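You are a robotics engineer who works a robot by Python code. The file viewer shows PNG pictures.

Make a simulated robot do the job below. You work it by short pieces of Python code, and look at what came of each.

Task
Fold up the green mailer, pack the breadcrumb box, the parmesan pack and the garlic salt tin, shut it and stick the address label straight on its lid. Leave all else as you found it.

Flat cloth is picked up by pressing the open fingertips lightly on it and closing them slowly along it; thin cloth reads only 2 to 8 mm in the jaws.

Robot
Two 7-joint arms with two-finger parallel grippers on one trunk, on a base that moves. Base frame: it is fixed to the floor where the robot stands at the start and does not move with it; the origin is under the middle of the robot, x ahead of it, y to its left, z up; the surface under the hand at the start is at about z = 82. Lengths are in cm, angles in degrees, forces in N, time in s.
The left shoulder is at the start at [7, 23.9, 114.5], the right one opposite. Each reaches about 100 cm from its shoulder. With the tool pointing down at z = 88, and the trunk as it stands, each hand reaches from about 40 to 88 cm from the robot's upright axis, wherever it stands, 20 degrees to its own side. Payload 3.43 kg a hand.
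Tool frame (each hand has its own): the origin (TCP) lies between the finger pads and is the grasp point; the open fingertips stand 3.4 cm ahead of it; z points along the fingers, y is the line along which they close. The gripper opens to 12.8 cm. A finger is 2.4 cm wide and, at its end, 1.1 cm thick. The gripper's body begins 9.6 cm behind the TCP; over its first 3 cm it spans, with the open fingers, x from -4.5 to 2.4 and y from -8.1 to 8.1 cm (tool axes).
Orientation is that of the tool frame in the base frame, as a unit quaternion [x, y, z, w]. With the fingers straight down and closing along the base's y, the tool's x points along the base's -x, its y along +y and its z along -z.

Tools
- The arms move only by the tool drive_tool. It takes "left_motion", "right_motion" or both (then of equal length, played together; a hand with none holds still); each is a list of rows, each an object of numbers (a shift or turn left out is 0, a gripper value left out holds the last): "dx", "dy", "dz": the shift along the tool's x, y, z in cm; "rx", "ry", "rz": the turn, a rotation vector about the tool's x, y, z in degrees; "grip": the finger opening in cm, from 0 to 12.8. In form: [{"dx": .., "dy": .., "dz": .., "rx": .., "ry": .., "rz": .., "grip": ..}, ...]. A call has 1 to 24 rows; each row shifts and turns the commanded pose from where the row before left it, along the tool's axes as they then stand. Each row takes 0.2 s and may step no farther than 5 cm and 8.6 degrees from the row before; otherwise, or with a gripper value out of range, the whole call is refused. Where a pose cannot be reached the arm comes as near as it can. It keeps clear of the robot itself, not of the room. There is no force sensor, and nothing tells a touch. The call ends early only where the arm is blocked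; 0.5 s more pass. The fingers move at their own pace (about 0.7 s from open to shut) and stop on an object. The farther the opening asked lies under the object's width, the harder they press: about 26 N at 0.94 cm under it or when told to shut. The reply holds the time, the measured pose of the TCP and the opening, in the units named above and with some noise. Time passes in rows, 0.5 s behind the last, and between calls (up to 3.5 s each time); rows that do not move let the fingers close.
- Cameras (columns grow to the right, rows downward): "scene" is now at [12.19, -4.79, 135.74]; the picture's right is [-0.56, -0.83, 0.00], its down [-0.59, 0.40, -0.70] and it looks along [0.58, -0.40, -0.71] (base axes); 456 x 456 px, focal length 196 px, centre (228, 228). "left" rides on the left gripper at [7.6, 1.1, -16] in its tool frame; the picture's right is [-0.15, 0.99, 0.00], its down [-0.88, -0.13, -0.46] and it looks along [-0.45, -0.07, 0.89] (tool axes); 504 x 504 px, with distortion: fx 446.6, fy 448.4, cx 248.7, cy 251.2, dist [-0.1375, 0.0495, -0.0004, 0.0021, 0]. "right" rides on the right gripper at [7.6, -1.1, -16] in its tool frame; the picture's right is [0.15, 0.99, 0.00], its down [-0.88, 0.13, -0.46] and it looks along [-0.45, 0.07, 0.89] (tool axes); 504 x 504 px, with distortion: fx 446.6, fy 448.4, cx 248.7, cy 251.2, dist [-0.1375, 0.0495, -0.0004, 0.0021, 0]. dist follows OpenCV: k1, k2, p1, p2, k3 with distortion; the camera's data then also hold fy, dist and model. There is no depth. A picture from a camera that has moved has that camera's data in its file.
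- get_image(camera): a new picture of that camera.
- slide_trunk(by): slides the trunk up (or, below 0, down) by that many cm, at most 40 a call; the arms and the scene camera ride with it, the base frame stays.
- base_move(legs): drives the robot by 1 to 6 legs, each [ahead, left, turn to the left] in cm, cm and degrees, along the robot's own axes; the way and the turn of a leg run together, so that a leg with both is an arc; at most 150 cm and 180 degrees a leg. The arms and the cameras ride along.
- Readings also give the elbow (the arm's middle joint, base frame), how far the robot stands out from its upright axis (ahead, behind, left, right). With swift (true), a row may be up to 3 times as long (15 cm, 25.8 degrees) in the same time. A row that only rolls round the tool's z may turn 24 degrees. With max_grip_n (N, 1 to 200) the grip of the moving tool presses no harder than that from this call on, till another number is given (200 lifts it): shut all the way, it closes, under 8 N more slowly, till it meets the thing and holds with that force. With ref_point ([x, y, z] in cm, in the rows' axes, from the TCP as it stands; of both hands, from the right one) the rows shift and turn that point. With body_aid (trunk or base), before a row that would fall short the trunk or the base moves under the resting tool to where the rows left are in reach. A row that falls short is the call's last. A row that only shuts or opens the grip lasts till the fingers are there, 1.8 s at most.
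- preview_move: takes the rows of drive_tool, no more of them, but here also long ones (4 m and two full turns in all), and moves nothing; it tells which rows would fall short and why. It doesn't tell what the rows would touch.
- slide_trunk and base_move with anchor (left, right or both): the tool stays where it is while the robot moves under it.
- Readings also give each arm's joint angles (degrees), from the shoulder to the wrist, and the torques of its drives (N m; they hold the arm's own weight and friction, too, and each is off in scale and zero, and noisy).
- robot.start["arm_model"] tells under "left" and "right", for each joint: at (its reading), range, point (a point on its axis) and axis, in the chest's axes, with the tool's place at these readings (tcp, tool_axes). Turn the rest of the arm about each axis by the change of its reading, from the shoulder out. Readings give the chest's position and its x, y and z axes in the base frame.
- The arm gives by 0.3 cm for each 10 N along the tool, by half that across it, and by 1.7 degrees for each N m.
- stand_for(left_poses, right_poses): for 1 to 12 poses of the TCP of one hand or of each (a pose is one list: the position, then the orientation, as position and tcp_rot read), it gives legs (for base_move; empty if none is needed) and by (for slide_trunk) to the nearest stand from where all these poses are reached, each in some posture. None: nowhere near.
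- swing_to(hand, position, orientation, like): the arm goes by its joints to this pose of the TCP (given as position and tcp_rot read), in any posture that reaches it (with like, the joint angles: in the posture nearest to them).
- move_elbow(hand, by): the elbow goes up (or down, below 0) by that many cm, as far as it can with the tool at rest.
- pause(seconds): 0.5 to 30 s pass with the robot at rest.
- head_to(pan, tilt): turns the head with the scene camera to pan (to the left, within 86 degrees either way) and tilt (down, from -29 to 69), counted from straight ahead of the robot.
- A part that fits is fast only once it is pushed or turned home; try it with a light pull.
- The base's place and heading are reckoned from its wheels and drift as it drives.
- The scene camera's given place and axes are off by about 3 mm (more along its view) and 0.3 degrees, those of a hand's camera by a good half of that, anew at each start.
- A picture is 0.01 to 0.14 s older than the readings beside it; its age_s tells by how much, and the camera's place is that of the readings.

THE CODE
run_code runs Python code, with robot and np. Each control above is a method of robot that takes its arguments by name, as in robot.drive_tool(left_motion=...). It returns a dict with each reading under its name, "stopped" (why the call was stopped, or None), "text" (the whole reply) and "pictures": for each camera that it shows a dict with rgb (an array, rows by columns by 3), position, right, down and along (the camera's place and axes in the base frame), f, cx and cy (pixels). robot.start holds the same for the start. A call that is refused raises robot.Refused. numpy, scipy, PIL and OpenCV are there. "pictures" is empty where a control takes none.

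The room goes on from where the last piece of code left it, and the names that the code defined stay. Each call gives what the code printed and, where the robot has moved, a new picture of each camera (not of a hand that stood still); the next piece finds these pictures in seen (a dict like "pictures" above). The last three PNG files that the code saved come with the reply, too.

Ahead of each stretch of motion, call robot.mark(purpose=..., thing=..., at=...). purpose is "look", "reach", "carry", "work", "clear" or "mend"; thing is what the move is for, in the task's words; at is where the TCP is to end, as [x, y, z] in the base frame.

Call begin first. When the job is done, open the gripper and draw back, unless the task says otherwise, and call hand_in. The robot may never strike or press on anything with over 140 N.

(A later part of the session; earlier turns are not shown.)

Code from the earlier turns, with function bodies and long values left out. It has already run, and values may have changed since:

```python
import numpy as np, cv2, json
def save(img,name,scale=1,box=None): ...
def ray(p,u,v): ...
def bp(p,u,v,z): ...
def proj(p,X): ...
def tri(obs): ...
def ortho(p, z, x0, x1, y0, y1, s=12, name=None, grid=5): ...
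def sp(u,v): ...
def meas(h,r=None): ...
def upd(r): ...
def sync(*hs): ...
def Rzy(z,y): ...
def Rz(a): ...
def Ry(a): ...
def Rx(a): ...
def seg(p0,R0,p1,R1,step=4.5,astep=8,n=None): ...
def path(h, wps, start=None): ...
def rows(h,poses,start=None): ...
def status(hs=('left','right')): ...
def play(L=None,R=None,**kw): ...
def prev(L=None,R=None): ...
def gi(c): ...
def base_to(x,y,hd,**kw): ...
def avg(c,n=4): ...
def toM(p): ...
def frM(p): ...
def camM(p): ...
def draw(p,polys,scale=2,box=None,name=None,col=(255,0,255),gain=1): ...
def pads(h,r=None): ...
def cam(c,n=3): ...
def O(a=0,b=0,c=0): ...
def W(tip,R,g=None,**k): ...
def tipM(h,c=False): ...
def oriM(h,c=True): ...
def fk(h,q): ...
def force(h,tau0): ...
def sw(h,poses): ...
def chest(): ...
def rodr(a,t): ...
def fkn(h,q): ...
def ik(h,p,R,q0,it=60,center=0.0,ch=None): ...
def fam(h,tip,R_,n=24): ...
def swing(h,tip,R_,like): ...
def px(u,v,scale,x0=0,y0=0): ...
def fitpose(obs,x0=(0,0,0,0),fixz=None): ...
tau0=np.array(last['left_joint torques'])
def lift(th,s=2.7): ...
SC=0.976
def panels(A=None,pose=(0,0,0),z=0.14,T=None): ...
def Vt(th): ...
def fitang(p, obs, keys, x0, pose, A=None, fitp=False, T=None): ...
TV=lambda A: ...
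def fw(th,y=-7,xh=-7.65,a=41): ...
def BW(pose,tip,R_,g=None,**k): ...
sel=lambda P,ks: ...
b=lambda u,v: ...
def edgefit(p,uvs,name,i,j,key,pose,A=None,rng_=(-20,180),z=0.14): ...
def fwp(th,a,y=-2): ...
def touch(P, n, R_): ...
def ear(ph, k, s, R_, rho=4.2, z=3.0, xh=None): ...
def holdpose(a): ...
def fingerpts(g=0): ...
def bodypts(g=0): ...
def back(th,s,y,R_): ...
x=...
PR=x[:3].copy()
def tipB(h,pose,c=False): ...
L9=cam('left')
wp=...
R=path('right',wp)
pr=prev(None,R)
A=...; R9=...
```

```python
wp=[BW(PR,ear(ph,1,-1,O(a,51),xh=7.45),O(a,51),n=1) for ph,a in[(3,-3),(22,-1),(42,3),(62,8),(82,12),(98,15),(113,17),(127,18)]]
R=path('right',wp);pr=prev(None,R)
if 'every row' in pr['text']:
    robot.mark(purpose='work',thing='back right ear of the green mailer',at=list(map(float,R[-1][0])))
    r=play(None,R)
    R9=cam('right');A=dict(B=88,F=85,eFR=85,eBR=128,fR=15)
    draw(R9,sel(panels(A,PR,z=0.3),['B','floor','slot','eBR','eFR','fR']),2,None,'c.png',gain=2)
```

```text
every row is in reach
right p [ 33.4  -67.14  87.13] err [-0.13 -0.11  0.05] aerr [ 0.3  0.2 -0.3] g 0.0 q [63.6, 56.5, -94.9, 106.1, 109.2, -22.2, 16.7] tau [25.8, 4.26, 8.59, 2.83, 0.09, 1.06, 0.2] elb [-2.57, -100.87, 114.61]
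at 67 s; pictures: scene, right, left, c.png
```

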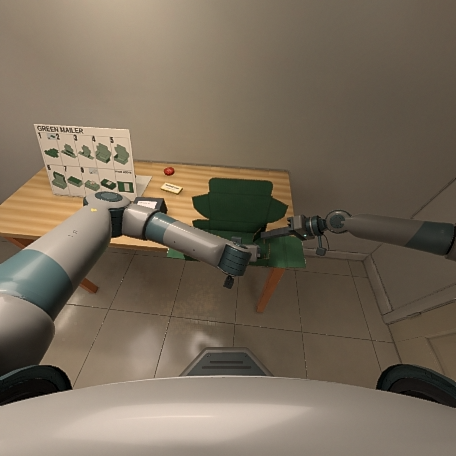

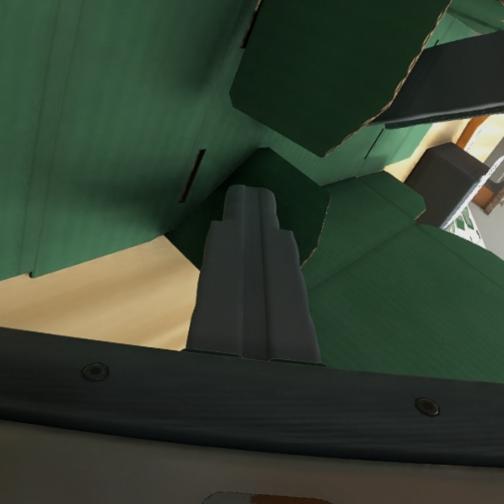

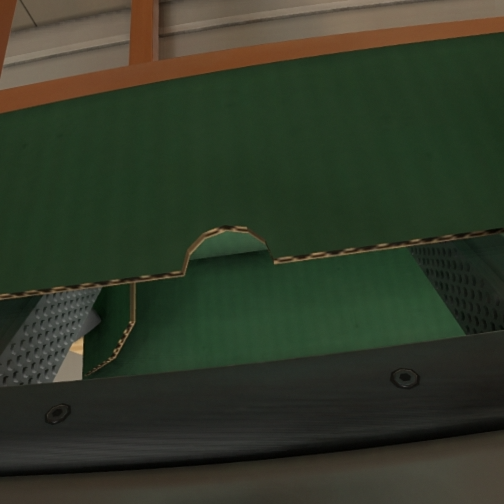

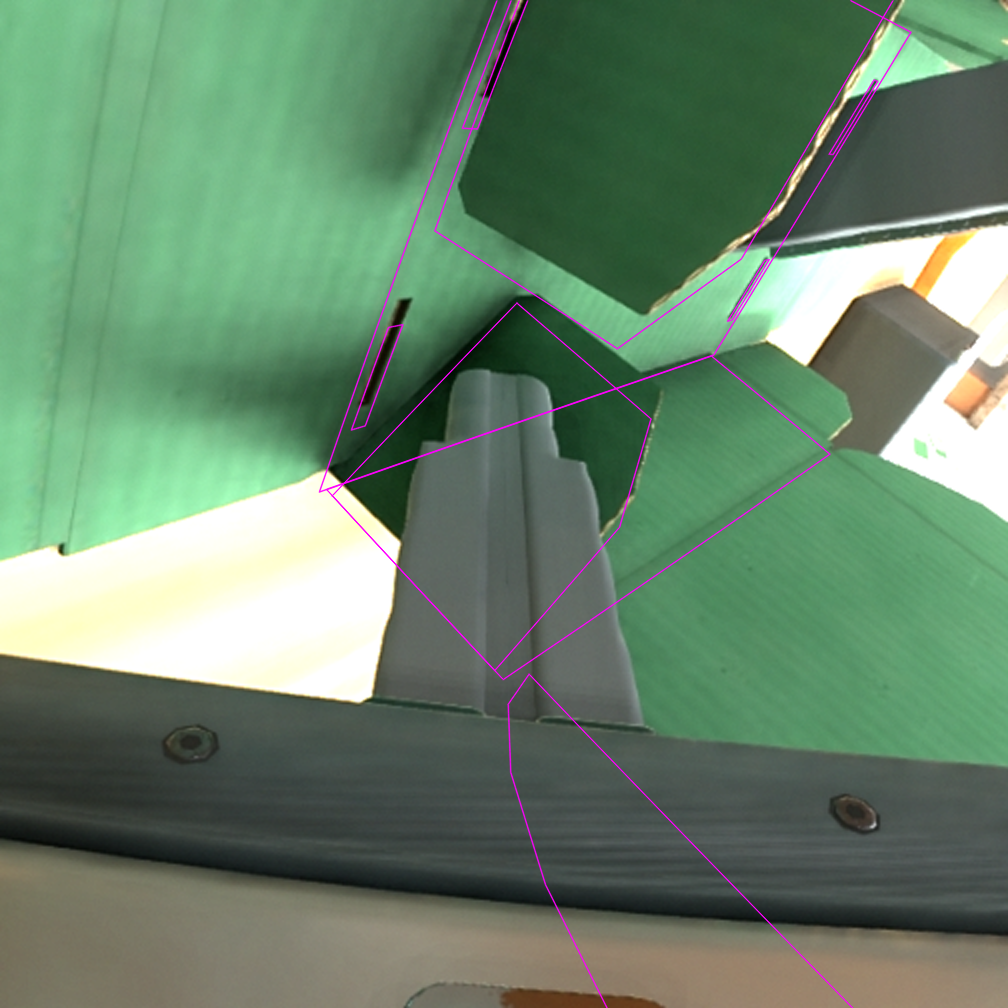

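```python
x=fitpose([(R9,np.array(X)*SC,px(*uv,2)) for X,uv in[((2.45,-11.06,0),(404,299)),((5.55,-11.06,0),(365,405)),((-2.45,-11.06,0),(484,97)),((2.45,11.06,0),(769,260)),((5.55,11.06,0),(733,320))]],x0=(-8,-4,-5,0))
assert abs(x[2]+5)<2.5 and abs(x[0]+8)<1 and abs(x[1]+4)<1
PR=x[:3].copy();PL=PR+[-.05,-.15,0]
print(tipB('left',PL,True))
RS=O(0,42)
R=path('right',[BW(PR,[2.6,-13,3.5],O(16,50),n=1),BW(PR,[1.5,-17,4.2],O(13,48),n=1),BW(PR,[-2,-25,4.5],O(6,45),n=2),BW(PR,[-6.6,-29,1.5],RS,n=2),BW(PR,[-6.9,-28,-2.2],RS,n=2),dict(n=2)])
L=path('left',[dict(n=2),BW(PL,[0.3,0.3,1.8],O(40),n=2),BW(PL,[1.0,4.6,1.8],O(40),8,n=3),BW(PL,[1.0,4.6,-0.05],O(40),n=3)])
pr=prev(L,R)
if 'every row' in pr['text']:
    robot.mark(purpose='reach',thing='right side wall of the green mailer',at=list(map(float,R[-1][0])))
    r=play(L,R);print(force('left',tau0))
    R9=cam('right');S=cam('scene');A=dict(B=88,F=85,eFR=85,eBR=85,fR=15)
    draw(R9,sel(panels(A,PR,z=0.3),['B','floor','slot','eBR','eFR','oR','iR','F']),2,None,'c.png',gain=1.5)
    draw(S,panels(A,PR+[0,.8,0]).values(),6,(150,150,320,310),'b.png')
```

```text
fit [-8.22 -3.99 -4.69  0.32] res [ 0.4  0.7 -0.8  0.9  1.2 -0.4 -0.5 -1.2 -1.5 -0.7]
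[ 0.4747045   0.19129667 -0.11079425]
every row is in reach
left p [ 34.61 -49.82  85.73] err [0.01 0.04 1.13] aerr [-0.3 -0.8  0.2] g 7.94 q [68.9, 17.8, -107.7, 120.7, 20.5, -92.0, 106.7] tau [11.85, 1.19, 3.91, 0.92, 2.23, 0.93, 0.18] elb [35.65, -15.28, 110.31]
right p [ 17.63 -80.68  82.26] err [-0.02  0.   -0.12] aerr [ 0.1  0.  -0.2] g 0.0 q [58.5, 74.3, -95.7, 106.2, 120.6, -38.9, 7.5] tau [17.45, 9.93, 7.76, 2.01, 0.32, 0.43, 0.28] elb [-14.71, -103.65, 118.59]
[ -0.2  -1.4 -16.3]
at 70 s; pictures: scene, right, left, c.png, b.png
```

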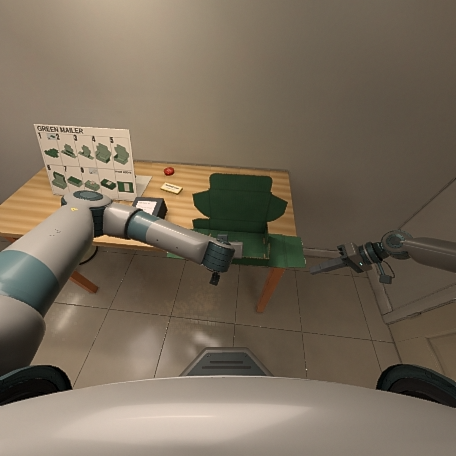

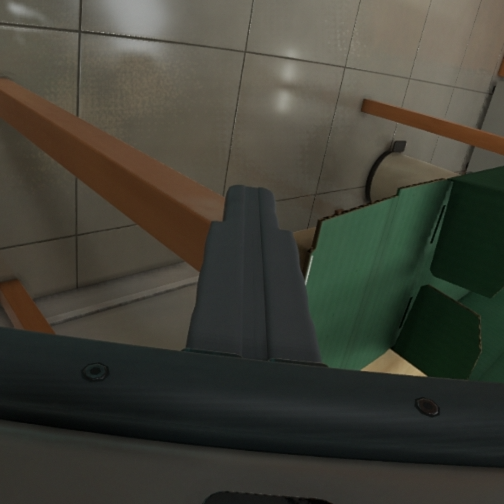

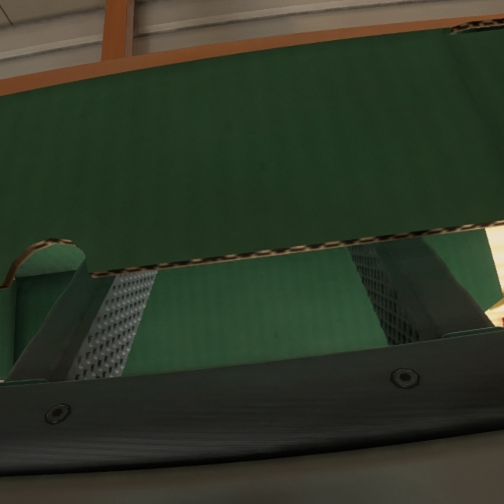

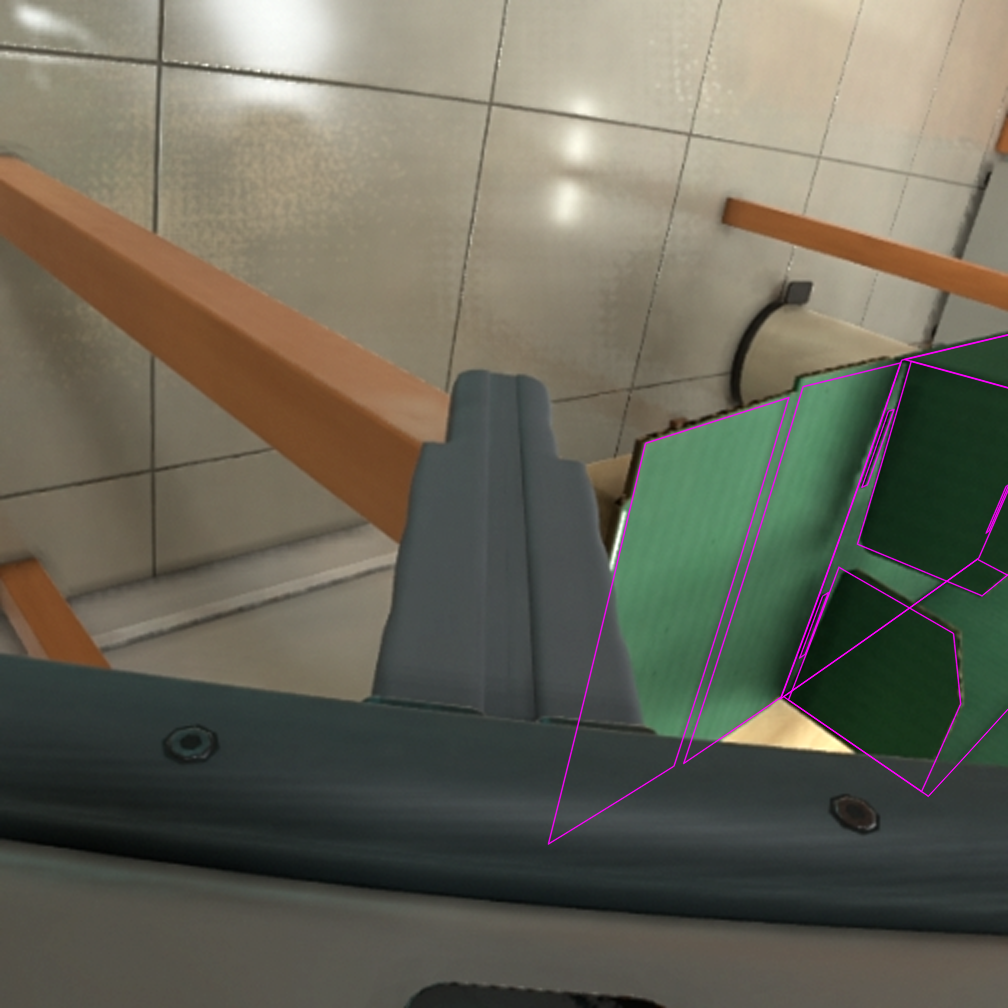

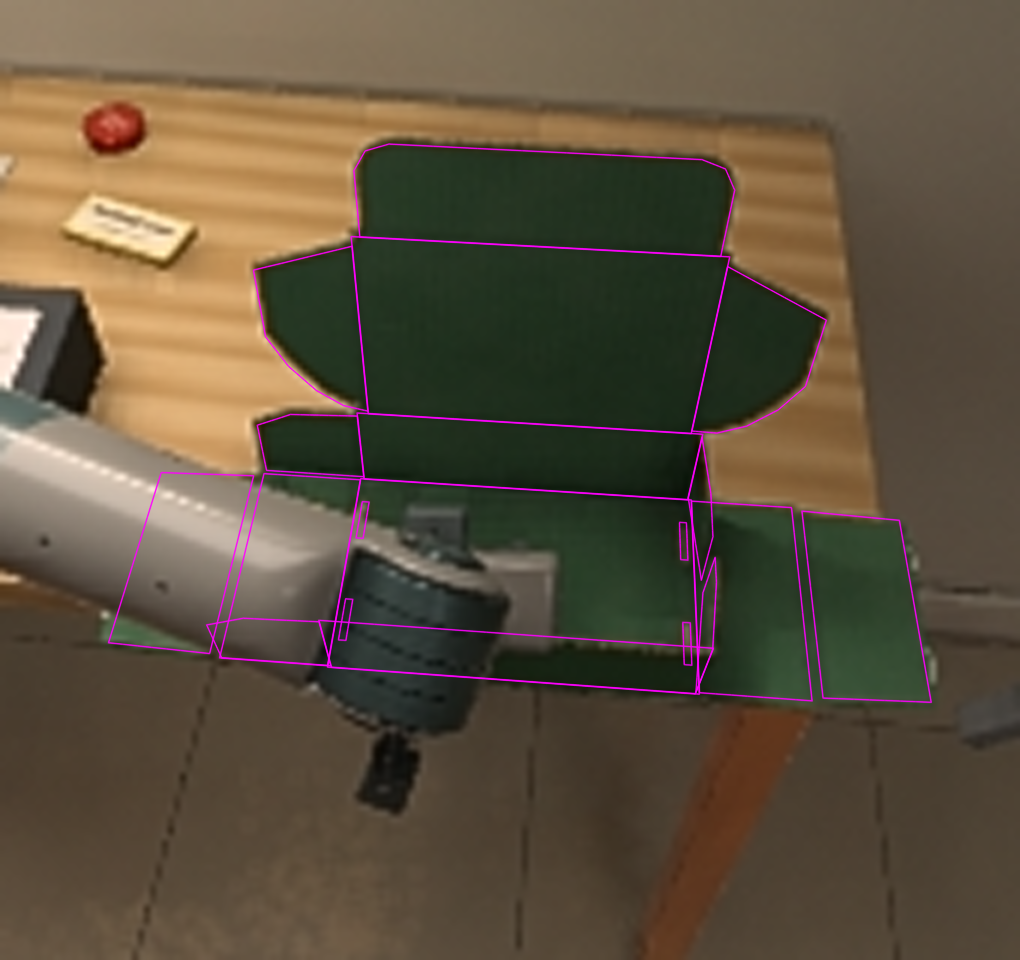

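```python
def side(th,s,R_,x,rho=11.6,ov=2.4):
    # closed fingertip under / behind the straight side wall at angle th; s=-1 right, +1 left
    t=np.radians(th);er=np.array([0,s*np.cos(t),np.sin(t)]);n=np.array([0,s*np.sin(t),-np.cos(t)]);P=np.array([x,s*11.42,0.14])+rho*er
    Q=R_.apply(fingerpts());m=rho+Q@er<13.95
    return P+n*(0.14+max(-(Q[m]@n)))
def hold(a,x0,y,z0=-0.79):
    t=np.radians(a)
    return np.array([x0-1.15+1.15*np.cos(t),y,z0+1.15*np.sin(t)]) if a>=0 else np.array([x0+1.15-1.15*np.cos(t),y,z0-1.15*np.sin(t)])
seq=[(-1,12.9),(6,12.8),(14,12.6),(23,12.3),(33,11.9),(44,11.6),(55,11.4)]
print([side(th,-1,RS,-6.2,rho).round(1).tolist() for th,rho in seq])
R=path('right',[BW(PR,side(-2,-1,RS,-6.3,12.9),RS,n=2)]+[BW(PR,side(th,-1,RS,-6.1,rho),RS,n=1) for th,rho in seq[1:]])
L=path('left',[BW(PL,hold(a,1.27,4.6),O(a),n=1) for a in(33,26,19,12,6,0,-6,-12)])
pr=prev(L,R)
if 'every row' in pr['text']:
    robot.mark(purpose='work',thing='right side wall of the green mailer',at=list(map(float,R[-1][0])))
    r=play(L,R);print(force('left',tau0))
    R9=cam('right');S=cam('scene');A=dict(B=84,lid=-3,F=85,eFR=85,eBR=85,fR=15,oR=53,iR=5)
    draw(R9,sel(panels(A,PR,z=0.3),['B','floor','slot','eBR','eFR','oR','iR','F','fR']),2,None,'c.png',gain=1.5)
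    draw(S,panels(A,PR+[0,.8,0]).values(),6,(150,150,320,310),'b.png')
```

```text
[[-6.2, -24.3, -2.8], [-6.2, -24.4, -0.9], [-6.2, -24.2, 1.1], [-6.2, -23.5, 3.1], [-6.2, -22.3, 5.2], [-6.2, -20.7, 7.3], [-6.2, -18.8, 8.9]]
every row is in reach
left p [ 37.56 -50.8   85.85] err [-0.05  0.12  1.03] aerr [-0.  -0.2 -0.3] g 7.94 q [74.3, 13.2, -93.4, 83.5, 86.4, -86.1, 65.8] tau [17.69, 0.31, 5.32, -1.39, -1.24, 1.48, 0.4] elb [37.07, -19.37, 114.89]
right p [ 21.25 -72.31  93.38] err [-0.22 -0.01 -0.07] aerr [-0.  -0.1 -0.2] g 0.0 q [72.1, 71.8, -95.2, 121.3, 106.0, -42.1, 38.7] tau [18.59, 5.24, 8.29, 2.82, 0.49, 0.85, 0.17] elb [-11.58, -103.88, 121.03]
[  2.3  -3.5 -22.6]
at 72 s; pictures: scene, right, left, c.png, b.png
```

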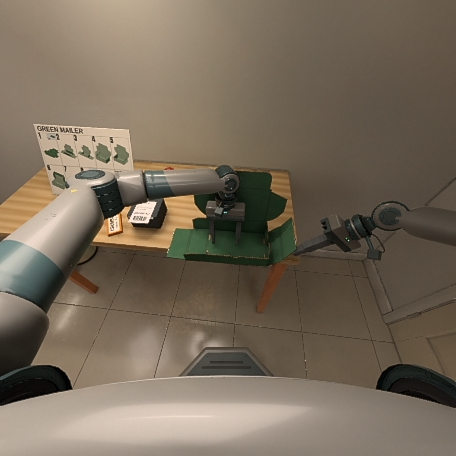

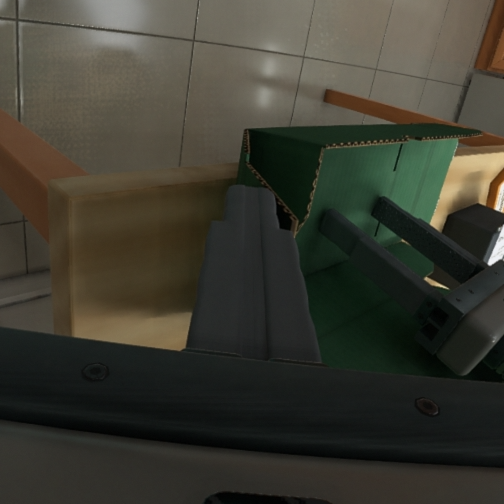

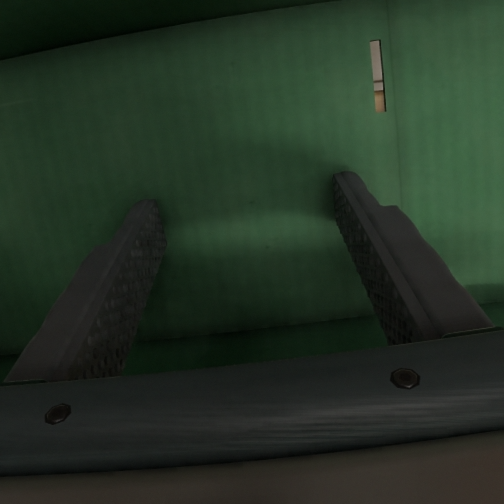

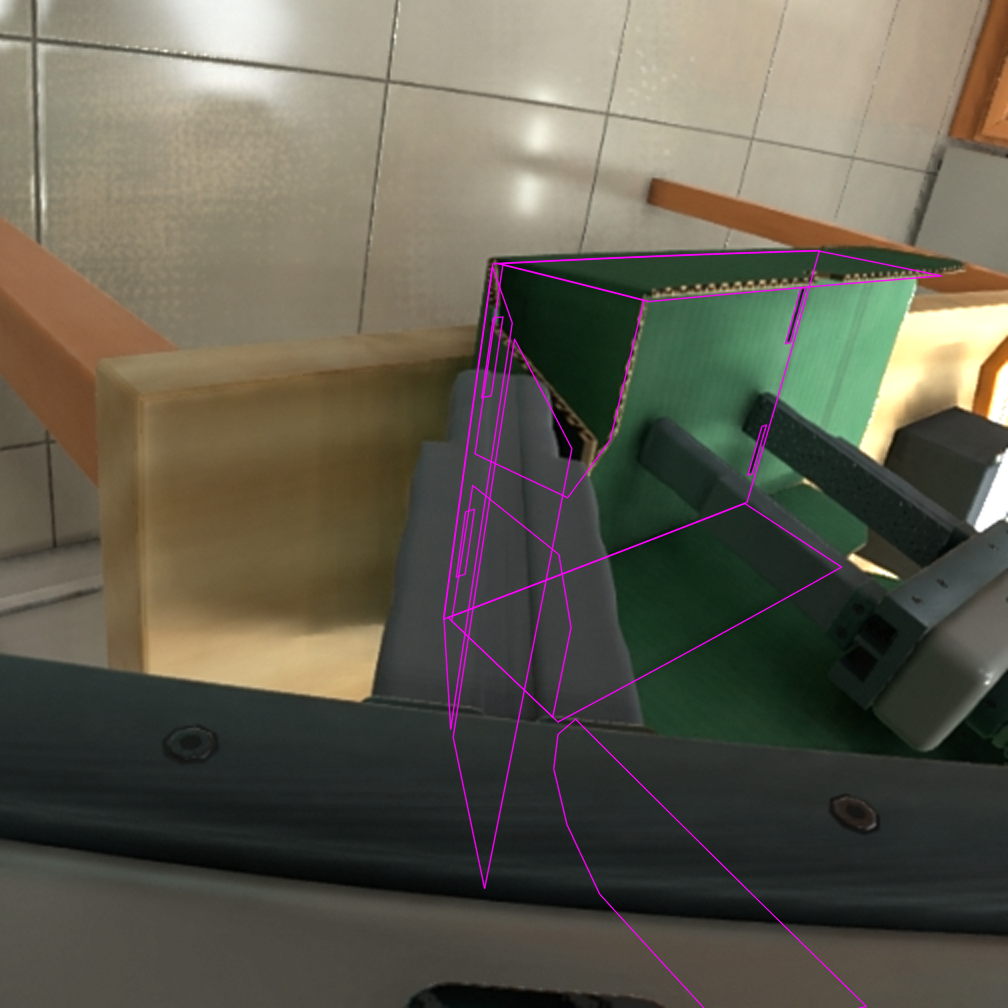

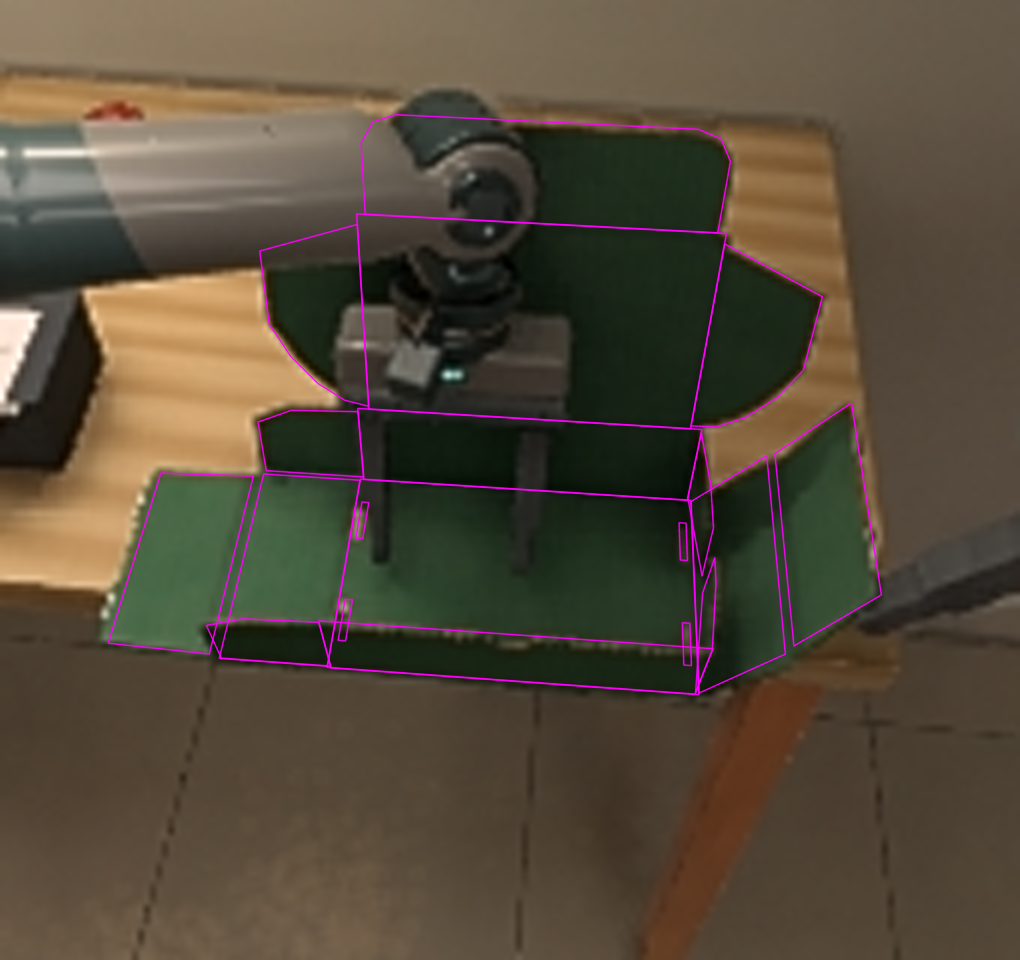

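```python
def inner(ph,s,R_,g=0,rho=4.3,x=0,o=90):
    n_='L' if s>0 else 'R';P=panels({'o'+n_:o,'i'+n_:ph})['i'+n_]
    h=(P[0]+P[3])/2;d=(P[1]+P[2])/2-h;d/=np.linalg.norm(d);n=np.cross(d,[s,0,0]);Pt=h+rho*d+[x,0,0]
    F=fingerpts(g);k=-s*np.sign(R_.apply([0,1,0])[1]);FI=F[F[:,1]*k>=0] if g>0 else F
    Q=R_.apply(FI-[0,k*g/2,0]);m=(rho+Q@d<6.8)&(rho+Q@d>-0.5)
    return Pt+n*(0.14+max(-(Q[m]@n)))-R_.apply([0,k*g/2,0])
print([inner(ph,-1,O(0,bb),g).round(1).tolist() for ph,bb,g in[(0,40,0),(30,33,0),(90,10,5.5),(135,0,4.3),(180,0,1)]])
wp=[BW(PR,side(th,-1,O(0,bb),x,11.4),O(0,bb),n=1) for th,bb,x in[(63,42,-5.5),(72,41,-4),(81,40,-2.3),(90,38,-1)]]+[BW(PR,inner(ph,-1,O(0,bb),x=x),O(0,bb),n=1) for ph,bb,x in[(18,35,-.3),(35,31,0)]]
R=path('right',wp);pr=prev(None,R)
if 'every row' in pr['text']:
    r=play(None,R)
    R9=cam('right');S=cam('scene');A=dict(B=84,lid=-3,F=85,eFR=90,eBR=90,fR=15,oR=90,iR=35)
    draw(R9,sel(panels(A,PR,z=0.2),['floor','oR','iR','F']),2,None,'c.png',gain=1.5)
    draw(S,panels(A,PR+[0,.8,0]).values(),6,(150,150,320,310),'b.png')
```

```text
[[0.0, -12.1, 11.9], [0.0, -9.5, 11.5], [0.0, -9.3, 7.1], [0.0, -9.8, 4.2], [0.0, -11.1, 2.6]]
every row is in reach
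right p [ 30.66 -64.7   96.42] err [ 0.02 -0.01  0.1 ] aerr [-0.3 -0.1 -0. ] g 0.0 q [84.2, 52.1, -98.2, 117.1, 93.1, -51.6, 65.6] tau [28.15, -0.66, 10.48, 0.81, -0.22, 1.32, 0.25] elb [2.97, -99.65, 123.02]
at 74 s; pictures: scene, right, c.png, b.png
```

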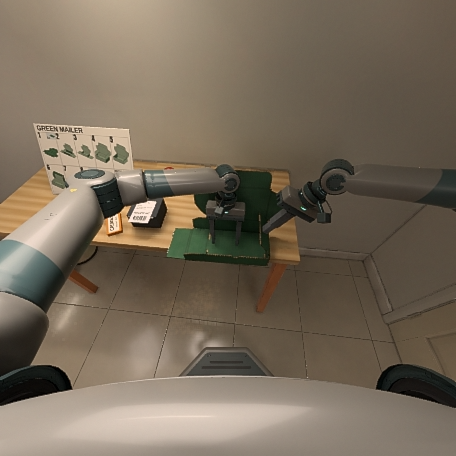

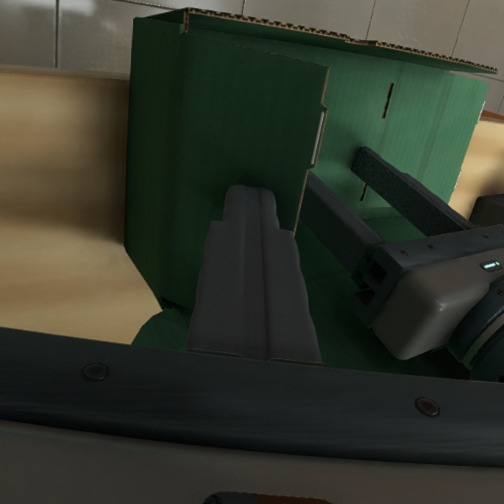

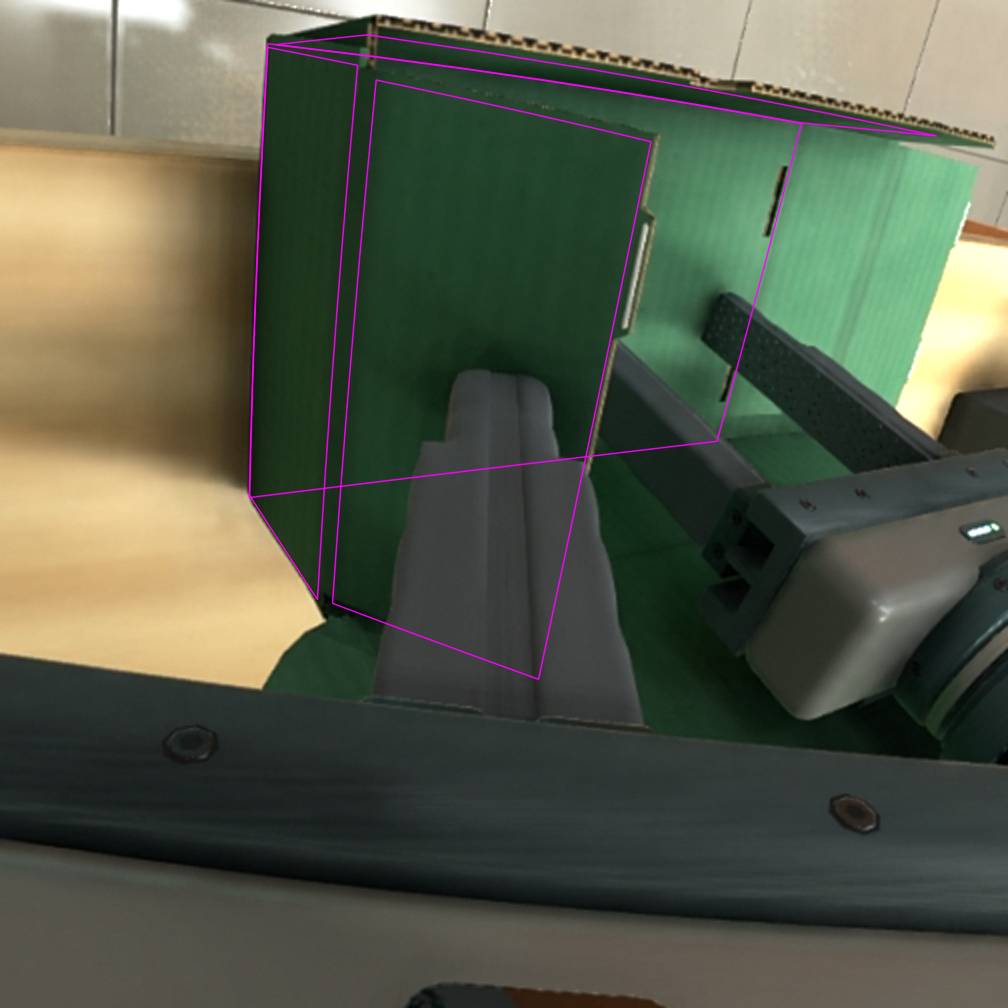

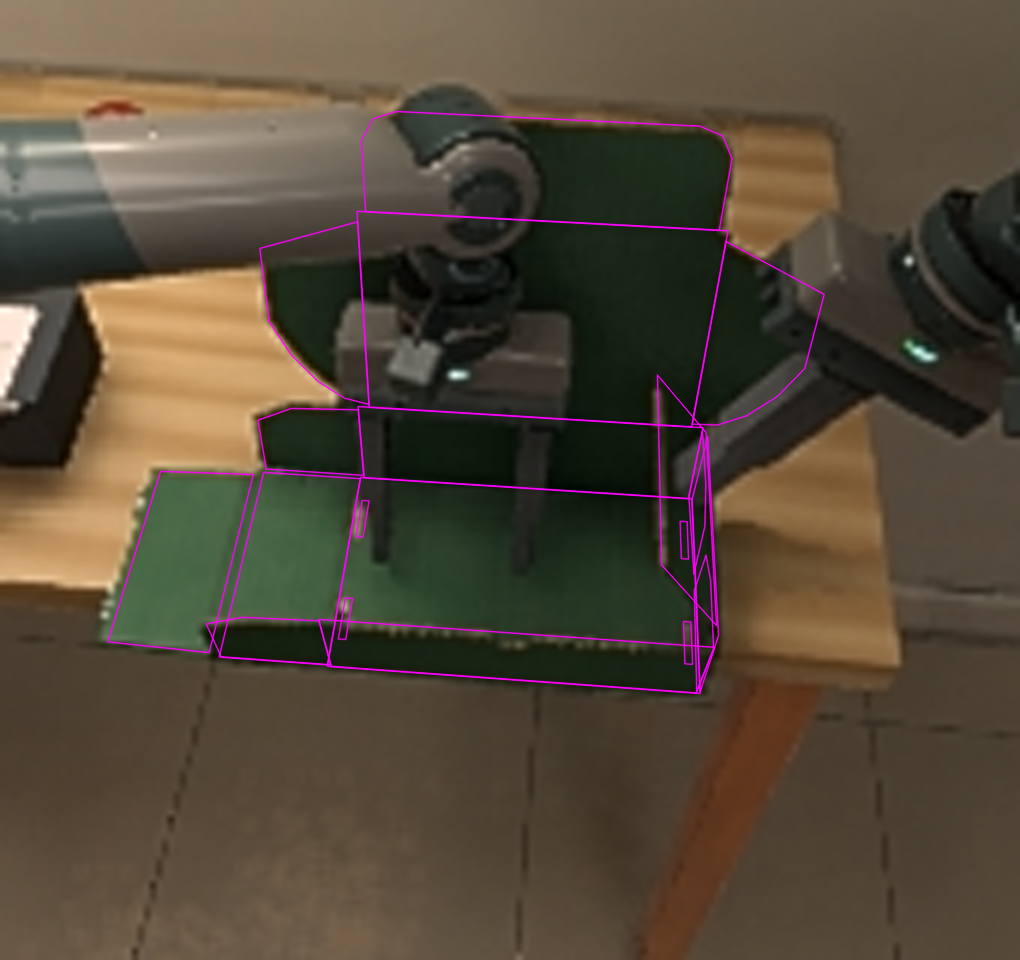

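```python
def innerW(pose,ph,s,bb,g,rho=4.3,**k):
    R_=O(0,-s*bb);return BW(pose,inner(ph,s,R_,g,rho,**k),R_,g,n=1)
seq=[(42,28,1.5),(49,24,3.2),(56,20,4.8),(65,15,5.8),(77,9,5.8),(90,4,5.8),(103,1,5.8),(116,0,5.4)]
print([inner(ph,-1,O(0,bb),g).round(1).tolist() for ph,bb,g in seq])
R=path('right',[dict(n=2)]+[innerW(PR,ph,-1,bb,g) for ph,bb,g in seq])
L=path('left',[BW(PL,hold(a,1.27,4.6),O(a),n=1) for a in(-6,0,6,13,20,26,32)])
pr=prev(L,R)
if 'every row' in pr['text']:
    r=play(L,R);print(force('left',tau0))
    R9=cam('right');S=cam('scene');A=dict(B=88,F=85,eFR=90,eBR=90,fR=15,oR=90,iR=116)
    draw(R9,sel(panels(A,PR,z=0.2),['floor','oR','iR','F','B']),2,None,'c.png',gain=1.5)
    draw(S,[],6,(150,150,320,310),'b.png',gain=1.4)
```

```text
[[0.0, -9.3, 10.7], [0.0, -9.6, 10.0], [0.0, -10.0, 9.4], [0.0, -10.1, 8.8], [0.0, -9.7, 8.2], [0.0, -9.5, 7.3], [0.0, -9.6, 6.5], [0.0, -9.6, 5.5]]
every row is in reach
left p [ 35.06 -50.02  85.73] err [ 0.   -0.    0.98] aerr [-0.4 -0.7  0.3] g 7.95 q [72.1, 17.8, -105.9, 117.5, 32.3, -86.8, 104.0] tau [12.57, 2.71, 2.38, 0.7, 2.71, 0.19, -0.05] elb [36.75, -15.7, 112.88]
right p [ 31.22 -63.31  92.45] err [0.16 0.21 1.47] aerr [-0.9  0.3  0.1] g 5.44 q [90.3, 32.3, -107.6, 111.7, 83.6, -74.6, 84.9] tau [13.84, -0.09, -3.64, -0.67, -0.95, 0.76, 0.25] elb [15.01, -90.9, 125.84]
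[ -0.3   1.1 -20.2]
at 77 s; pictures: scene, right, left, c.png, b.png
```

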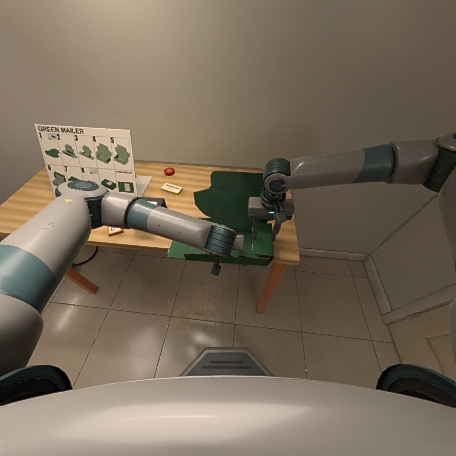

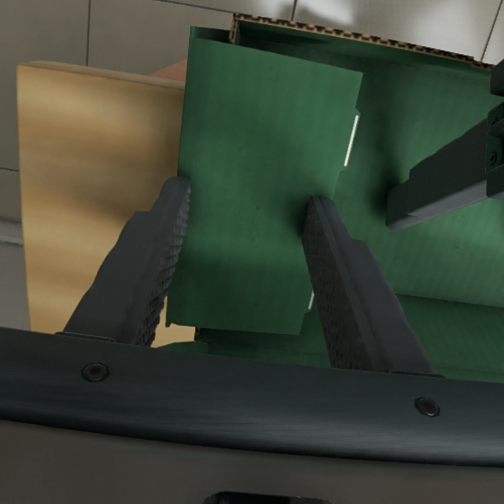

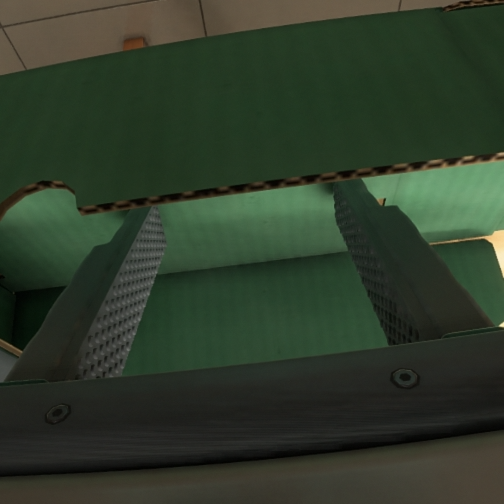

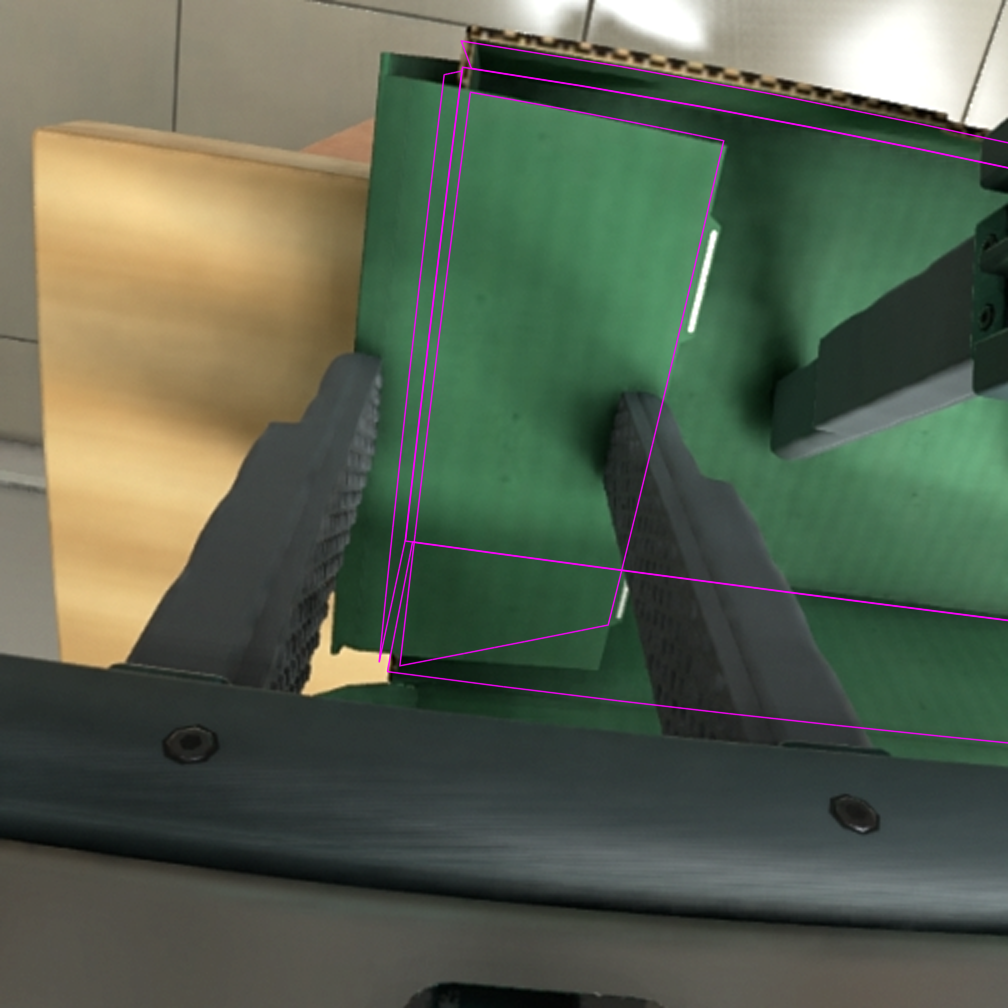

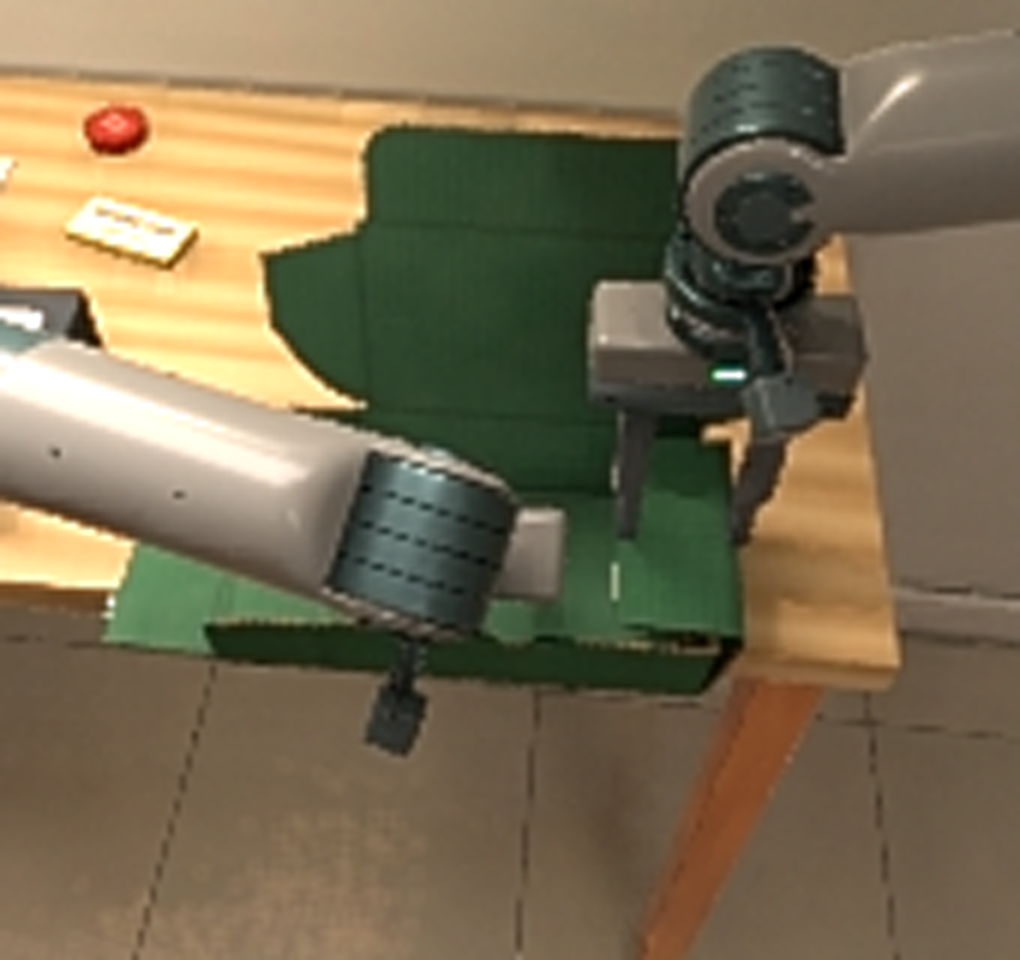

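```python
def fing(pose,s,uI,zI,bb,g,x=0,n=1,setg=True):
    t=np.radians(bb);return BW(pose,[x,s*(uI+g/2*np.cos(t)),zI-g/2*np.sin(t)],O(0,-s*bb),g if setg else None,n=n)
def rollW(pose,s,ph,bb,uO=11.65,rho=4.3):
    p=inner(ph,s,O(0,-s*bb),3.0,rho);t=np.radians(bb);uI=abs(p[1])-1.5*np.cos(t);zI=p[2]+1.5*np.sin(t);g=(uO-uI)/np.cos(t)
    print(ph,round(uI,2),round(zI,2),round(g,2));return fing(pose,s,uI,zI,bb,g)
robot.mark(purpose='mend',thing='right side wall of the green mailer',at=list(map(float,fing(PR,-1,6.6,6.7,8,5.2)['p'])))
wp=[fing(PR,-1,6.8,7.6,2,5.4,setg=False),fing(PR,-1,6.6,7.8,5,7.6,n=2),fing(PR,-1,6.6,6.9,8,7.6,n=2),fing(PR,-1,6.6,6.9,8,6.7),fing(PR,-1,6.6,6.9,8,5.9),fing(PR,-1,6.6,6.7,8,5.2,n=2)]
R=path('right',wp);r=play(None,R)
R9=cam('right');A=dict(B=86,F=85,eFR=90,eBR=90,fR=15,oR=90,iR=97)
draw(R9,sel(panels(A,PR,z=0.2),['floor','oR','iR','F','B']),2,None,'c.png',gain=1.5)
```

```text
right p [ 31.05 -63.77  91.77] err [ 0.01 -0.22  0.01] aerr [-0.2  0.1  0. ] g 5.26 q [88.1, 37.8, -106.0, 113.9, 82.6, -67.2, 81.7] tau [31.1, -0.46, 8.17, 0.45, -0.28, 0.82, 0.26] elb [11.74, -93.88, 124.34]
at 79 s; pictures: scene, right, c.png
```

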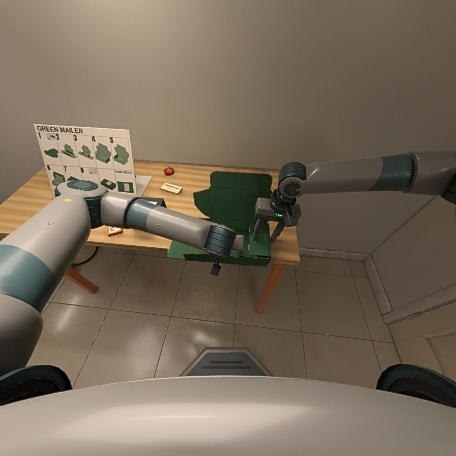

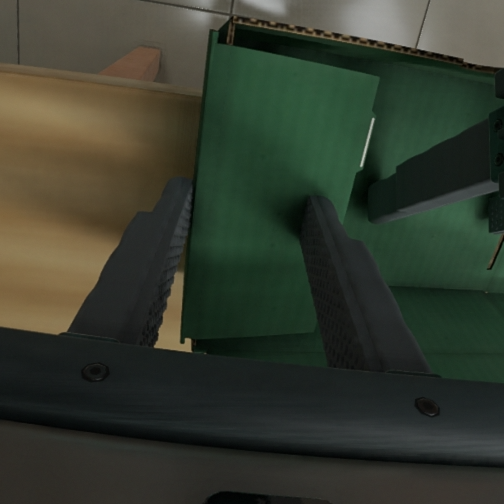

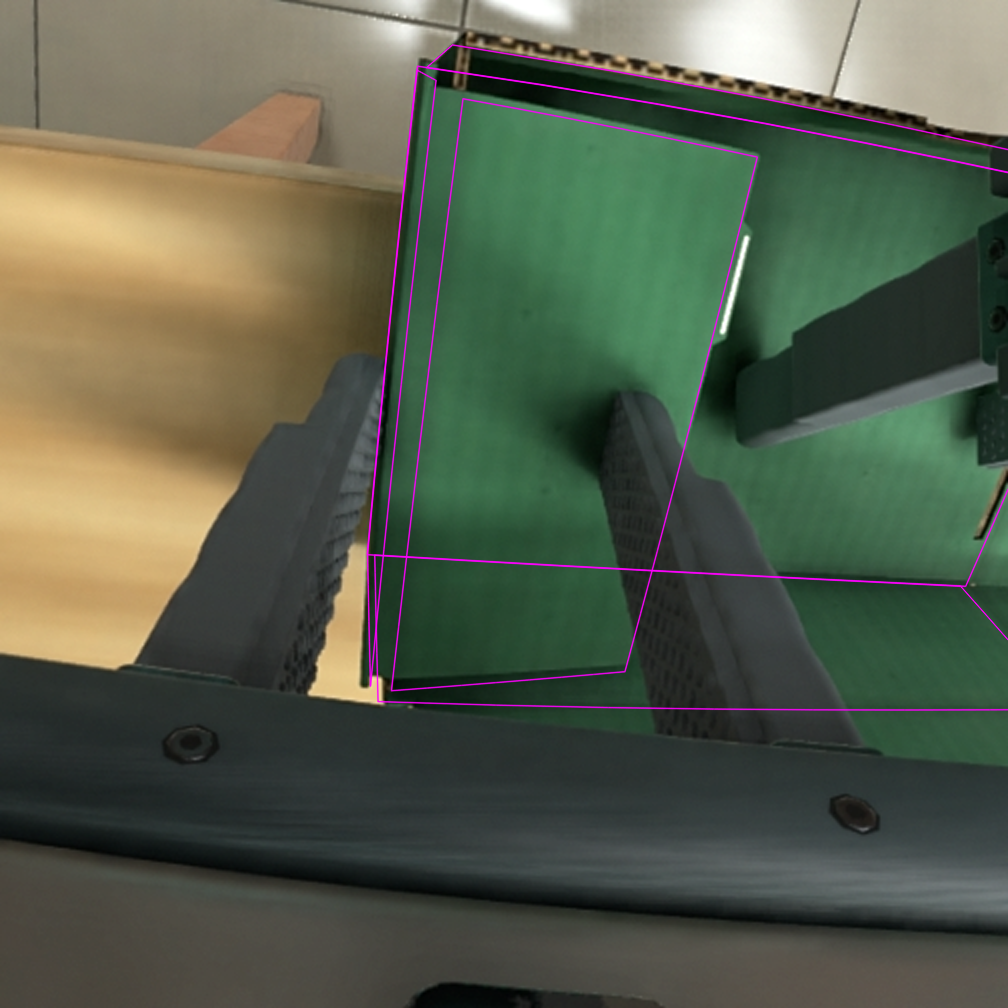

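```python
wp=[rollW(PR,-1,ph,bb,11.5) for ph,bb in[(106,6),(116,4),(126,2),(136,1),(146,0)]]
R=path('right',wp)
robot.mark(purpose='work',thing='right inner wall of the green mailer',at=list(map(float,R[-1][0])))
r=play(None,R)
R9=cam('right');A=dict(B=86,F=85,eFR=90,eBR=90,fR=15,oR=90,iR=146)
draw(R9,sel(panels(A,PR,z=0.2),['floor','oR','iR','F','B']),2,None,'c.png',gain=1.5)
```

```text
106 6.7 6.28 4.82
116 6.91 5.53 4.6
126 7.25 4.82 4.25
136 7.7 4.18 3.8
146 8.25 3.64 3.25
right p [ 31.14 -63.85  89.35] err [ 0.17 -0.09  0.26] aerr [-0.  -0.1 -0.3] g 3.37 q [87.6, 32.9, -108.8, 111.1, 80.2, -72.1, 85.1] tau [27.6, -1.19, 7.53, 1.62, 0.07, 1.17, 0.26] elb [14.51, -91.03, 124.05]
at 81 s; pictures: scene, right, c.png
```

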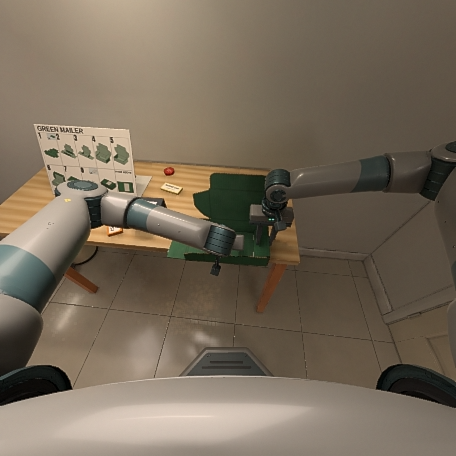

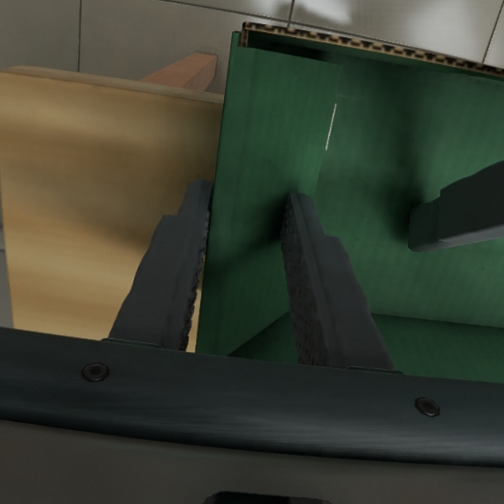

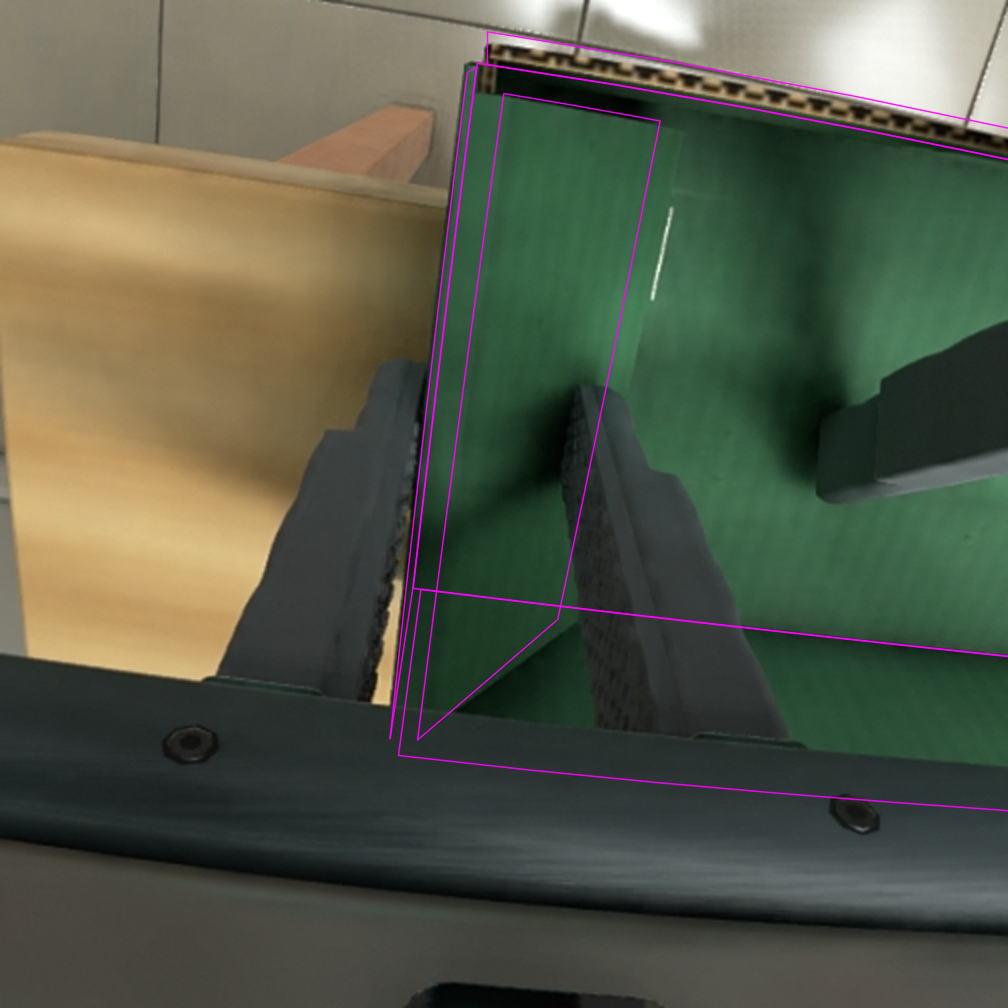

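```python
wp=[rollW(PR,-1,ph,0,11.55) for ph in(155,164,172)]+[BW(PR,[0,-11.1,2.4],O(),0.6,n=1),BW(PR,[0,-11.1,2.3],O(),0.0,n=2)]
R=path('right',wp)
r=play(None,R)
R9=cam('right');A=dict(B=88,F=88,eFR=90,eBR=90,fR=15,oR=90,iR=180)
draw(R9,[],3,(150,0,400,330),'c.png',gain=1.7)
```

```text
155 8.81 3.23 2.74
164 9.42 2.92 2.13
172 10.0 2.73 1.55
right p [ 30.8  -64.63  88.95] err [0.24 0.29 1.2 ] aerr [ 0.9 -0.6 -0.2] g 1.95 q [86.9, 34.7, -108.7, 111.4, 79.6, -70.8, 83.7] tau [16.34, 1.74, -2.93, -1.23, -1.03, -0.65, 0.1] elb [13.55, -91.97, 123.74]
at 82 s; pictures: scene, right, c.png
```

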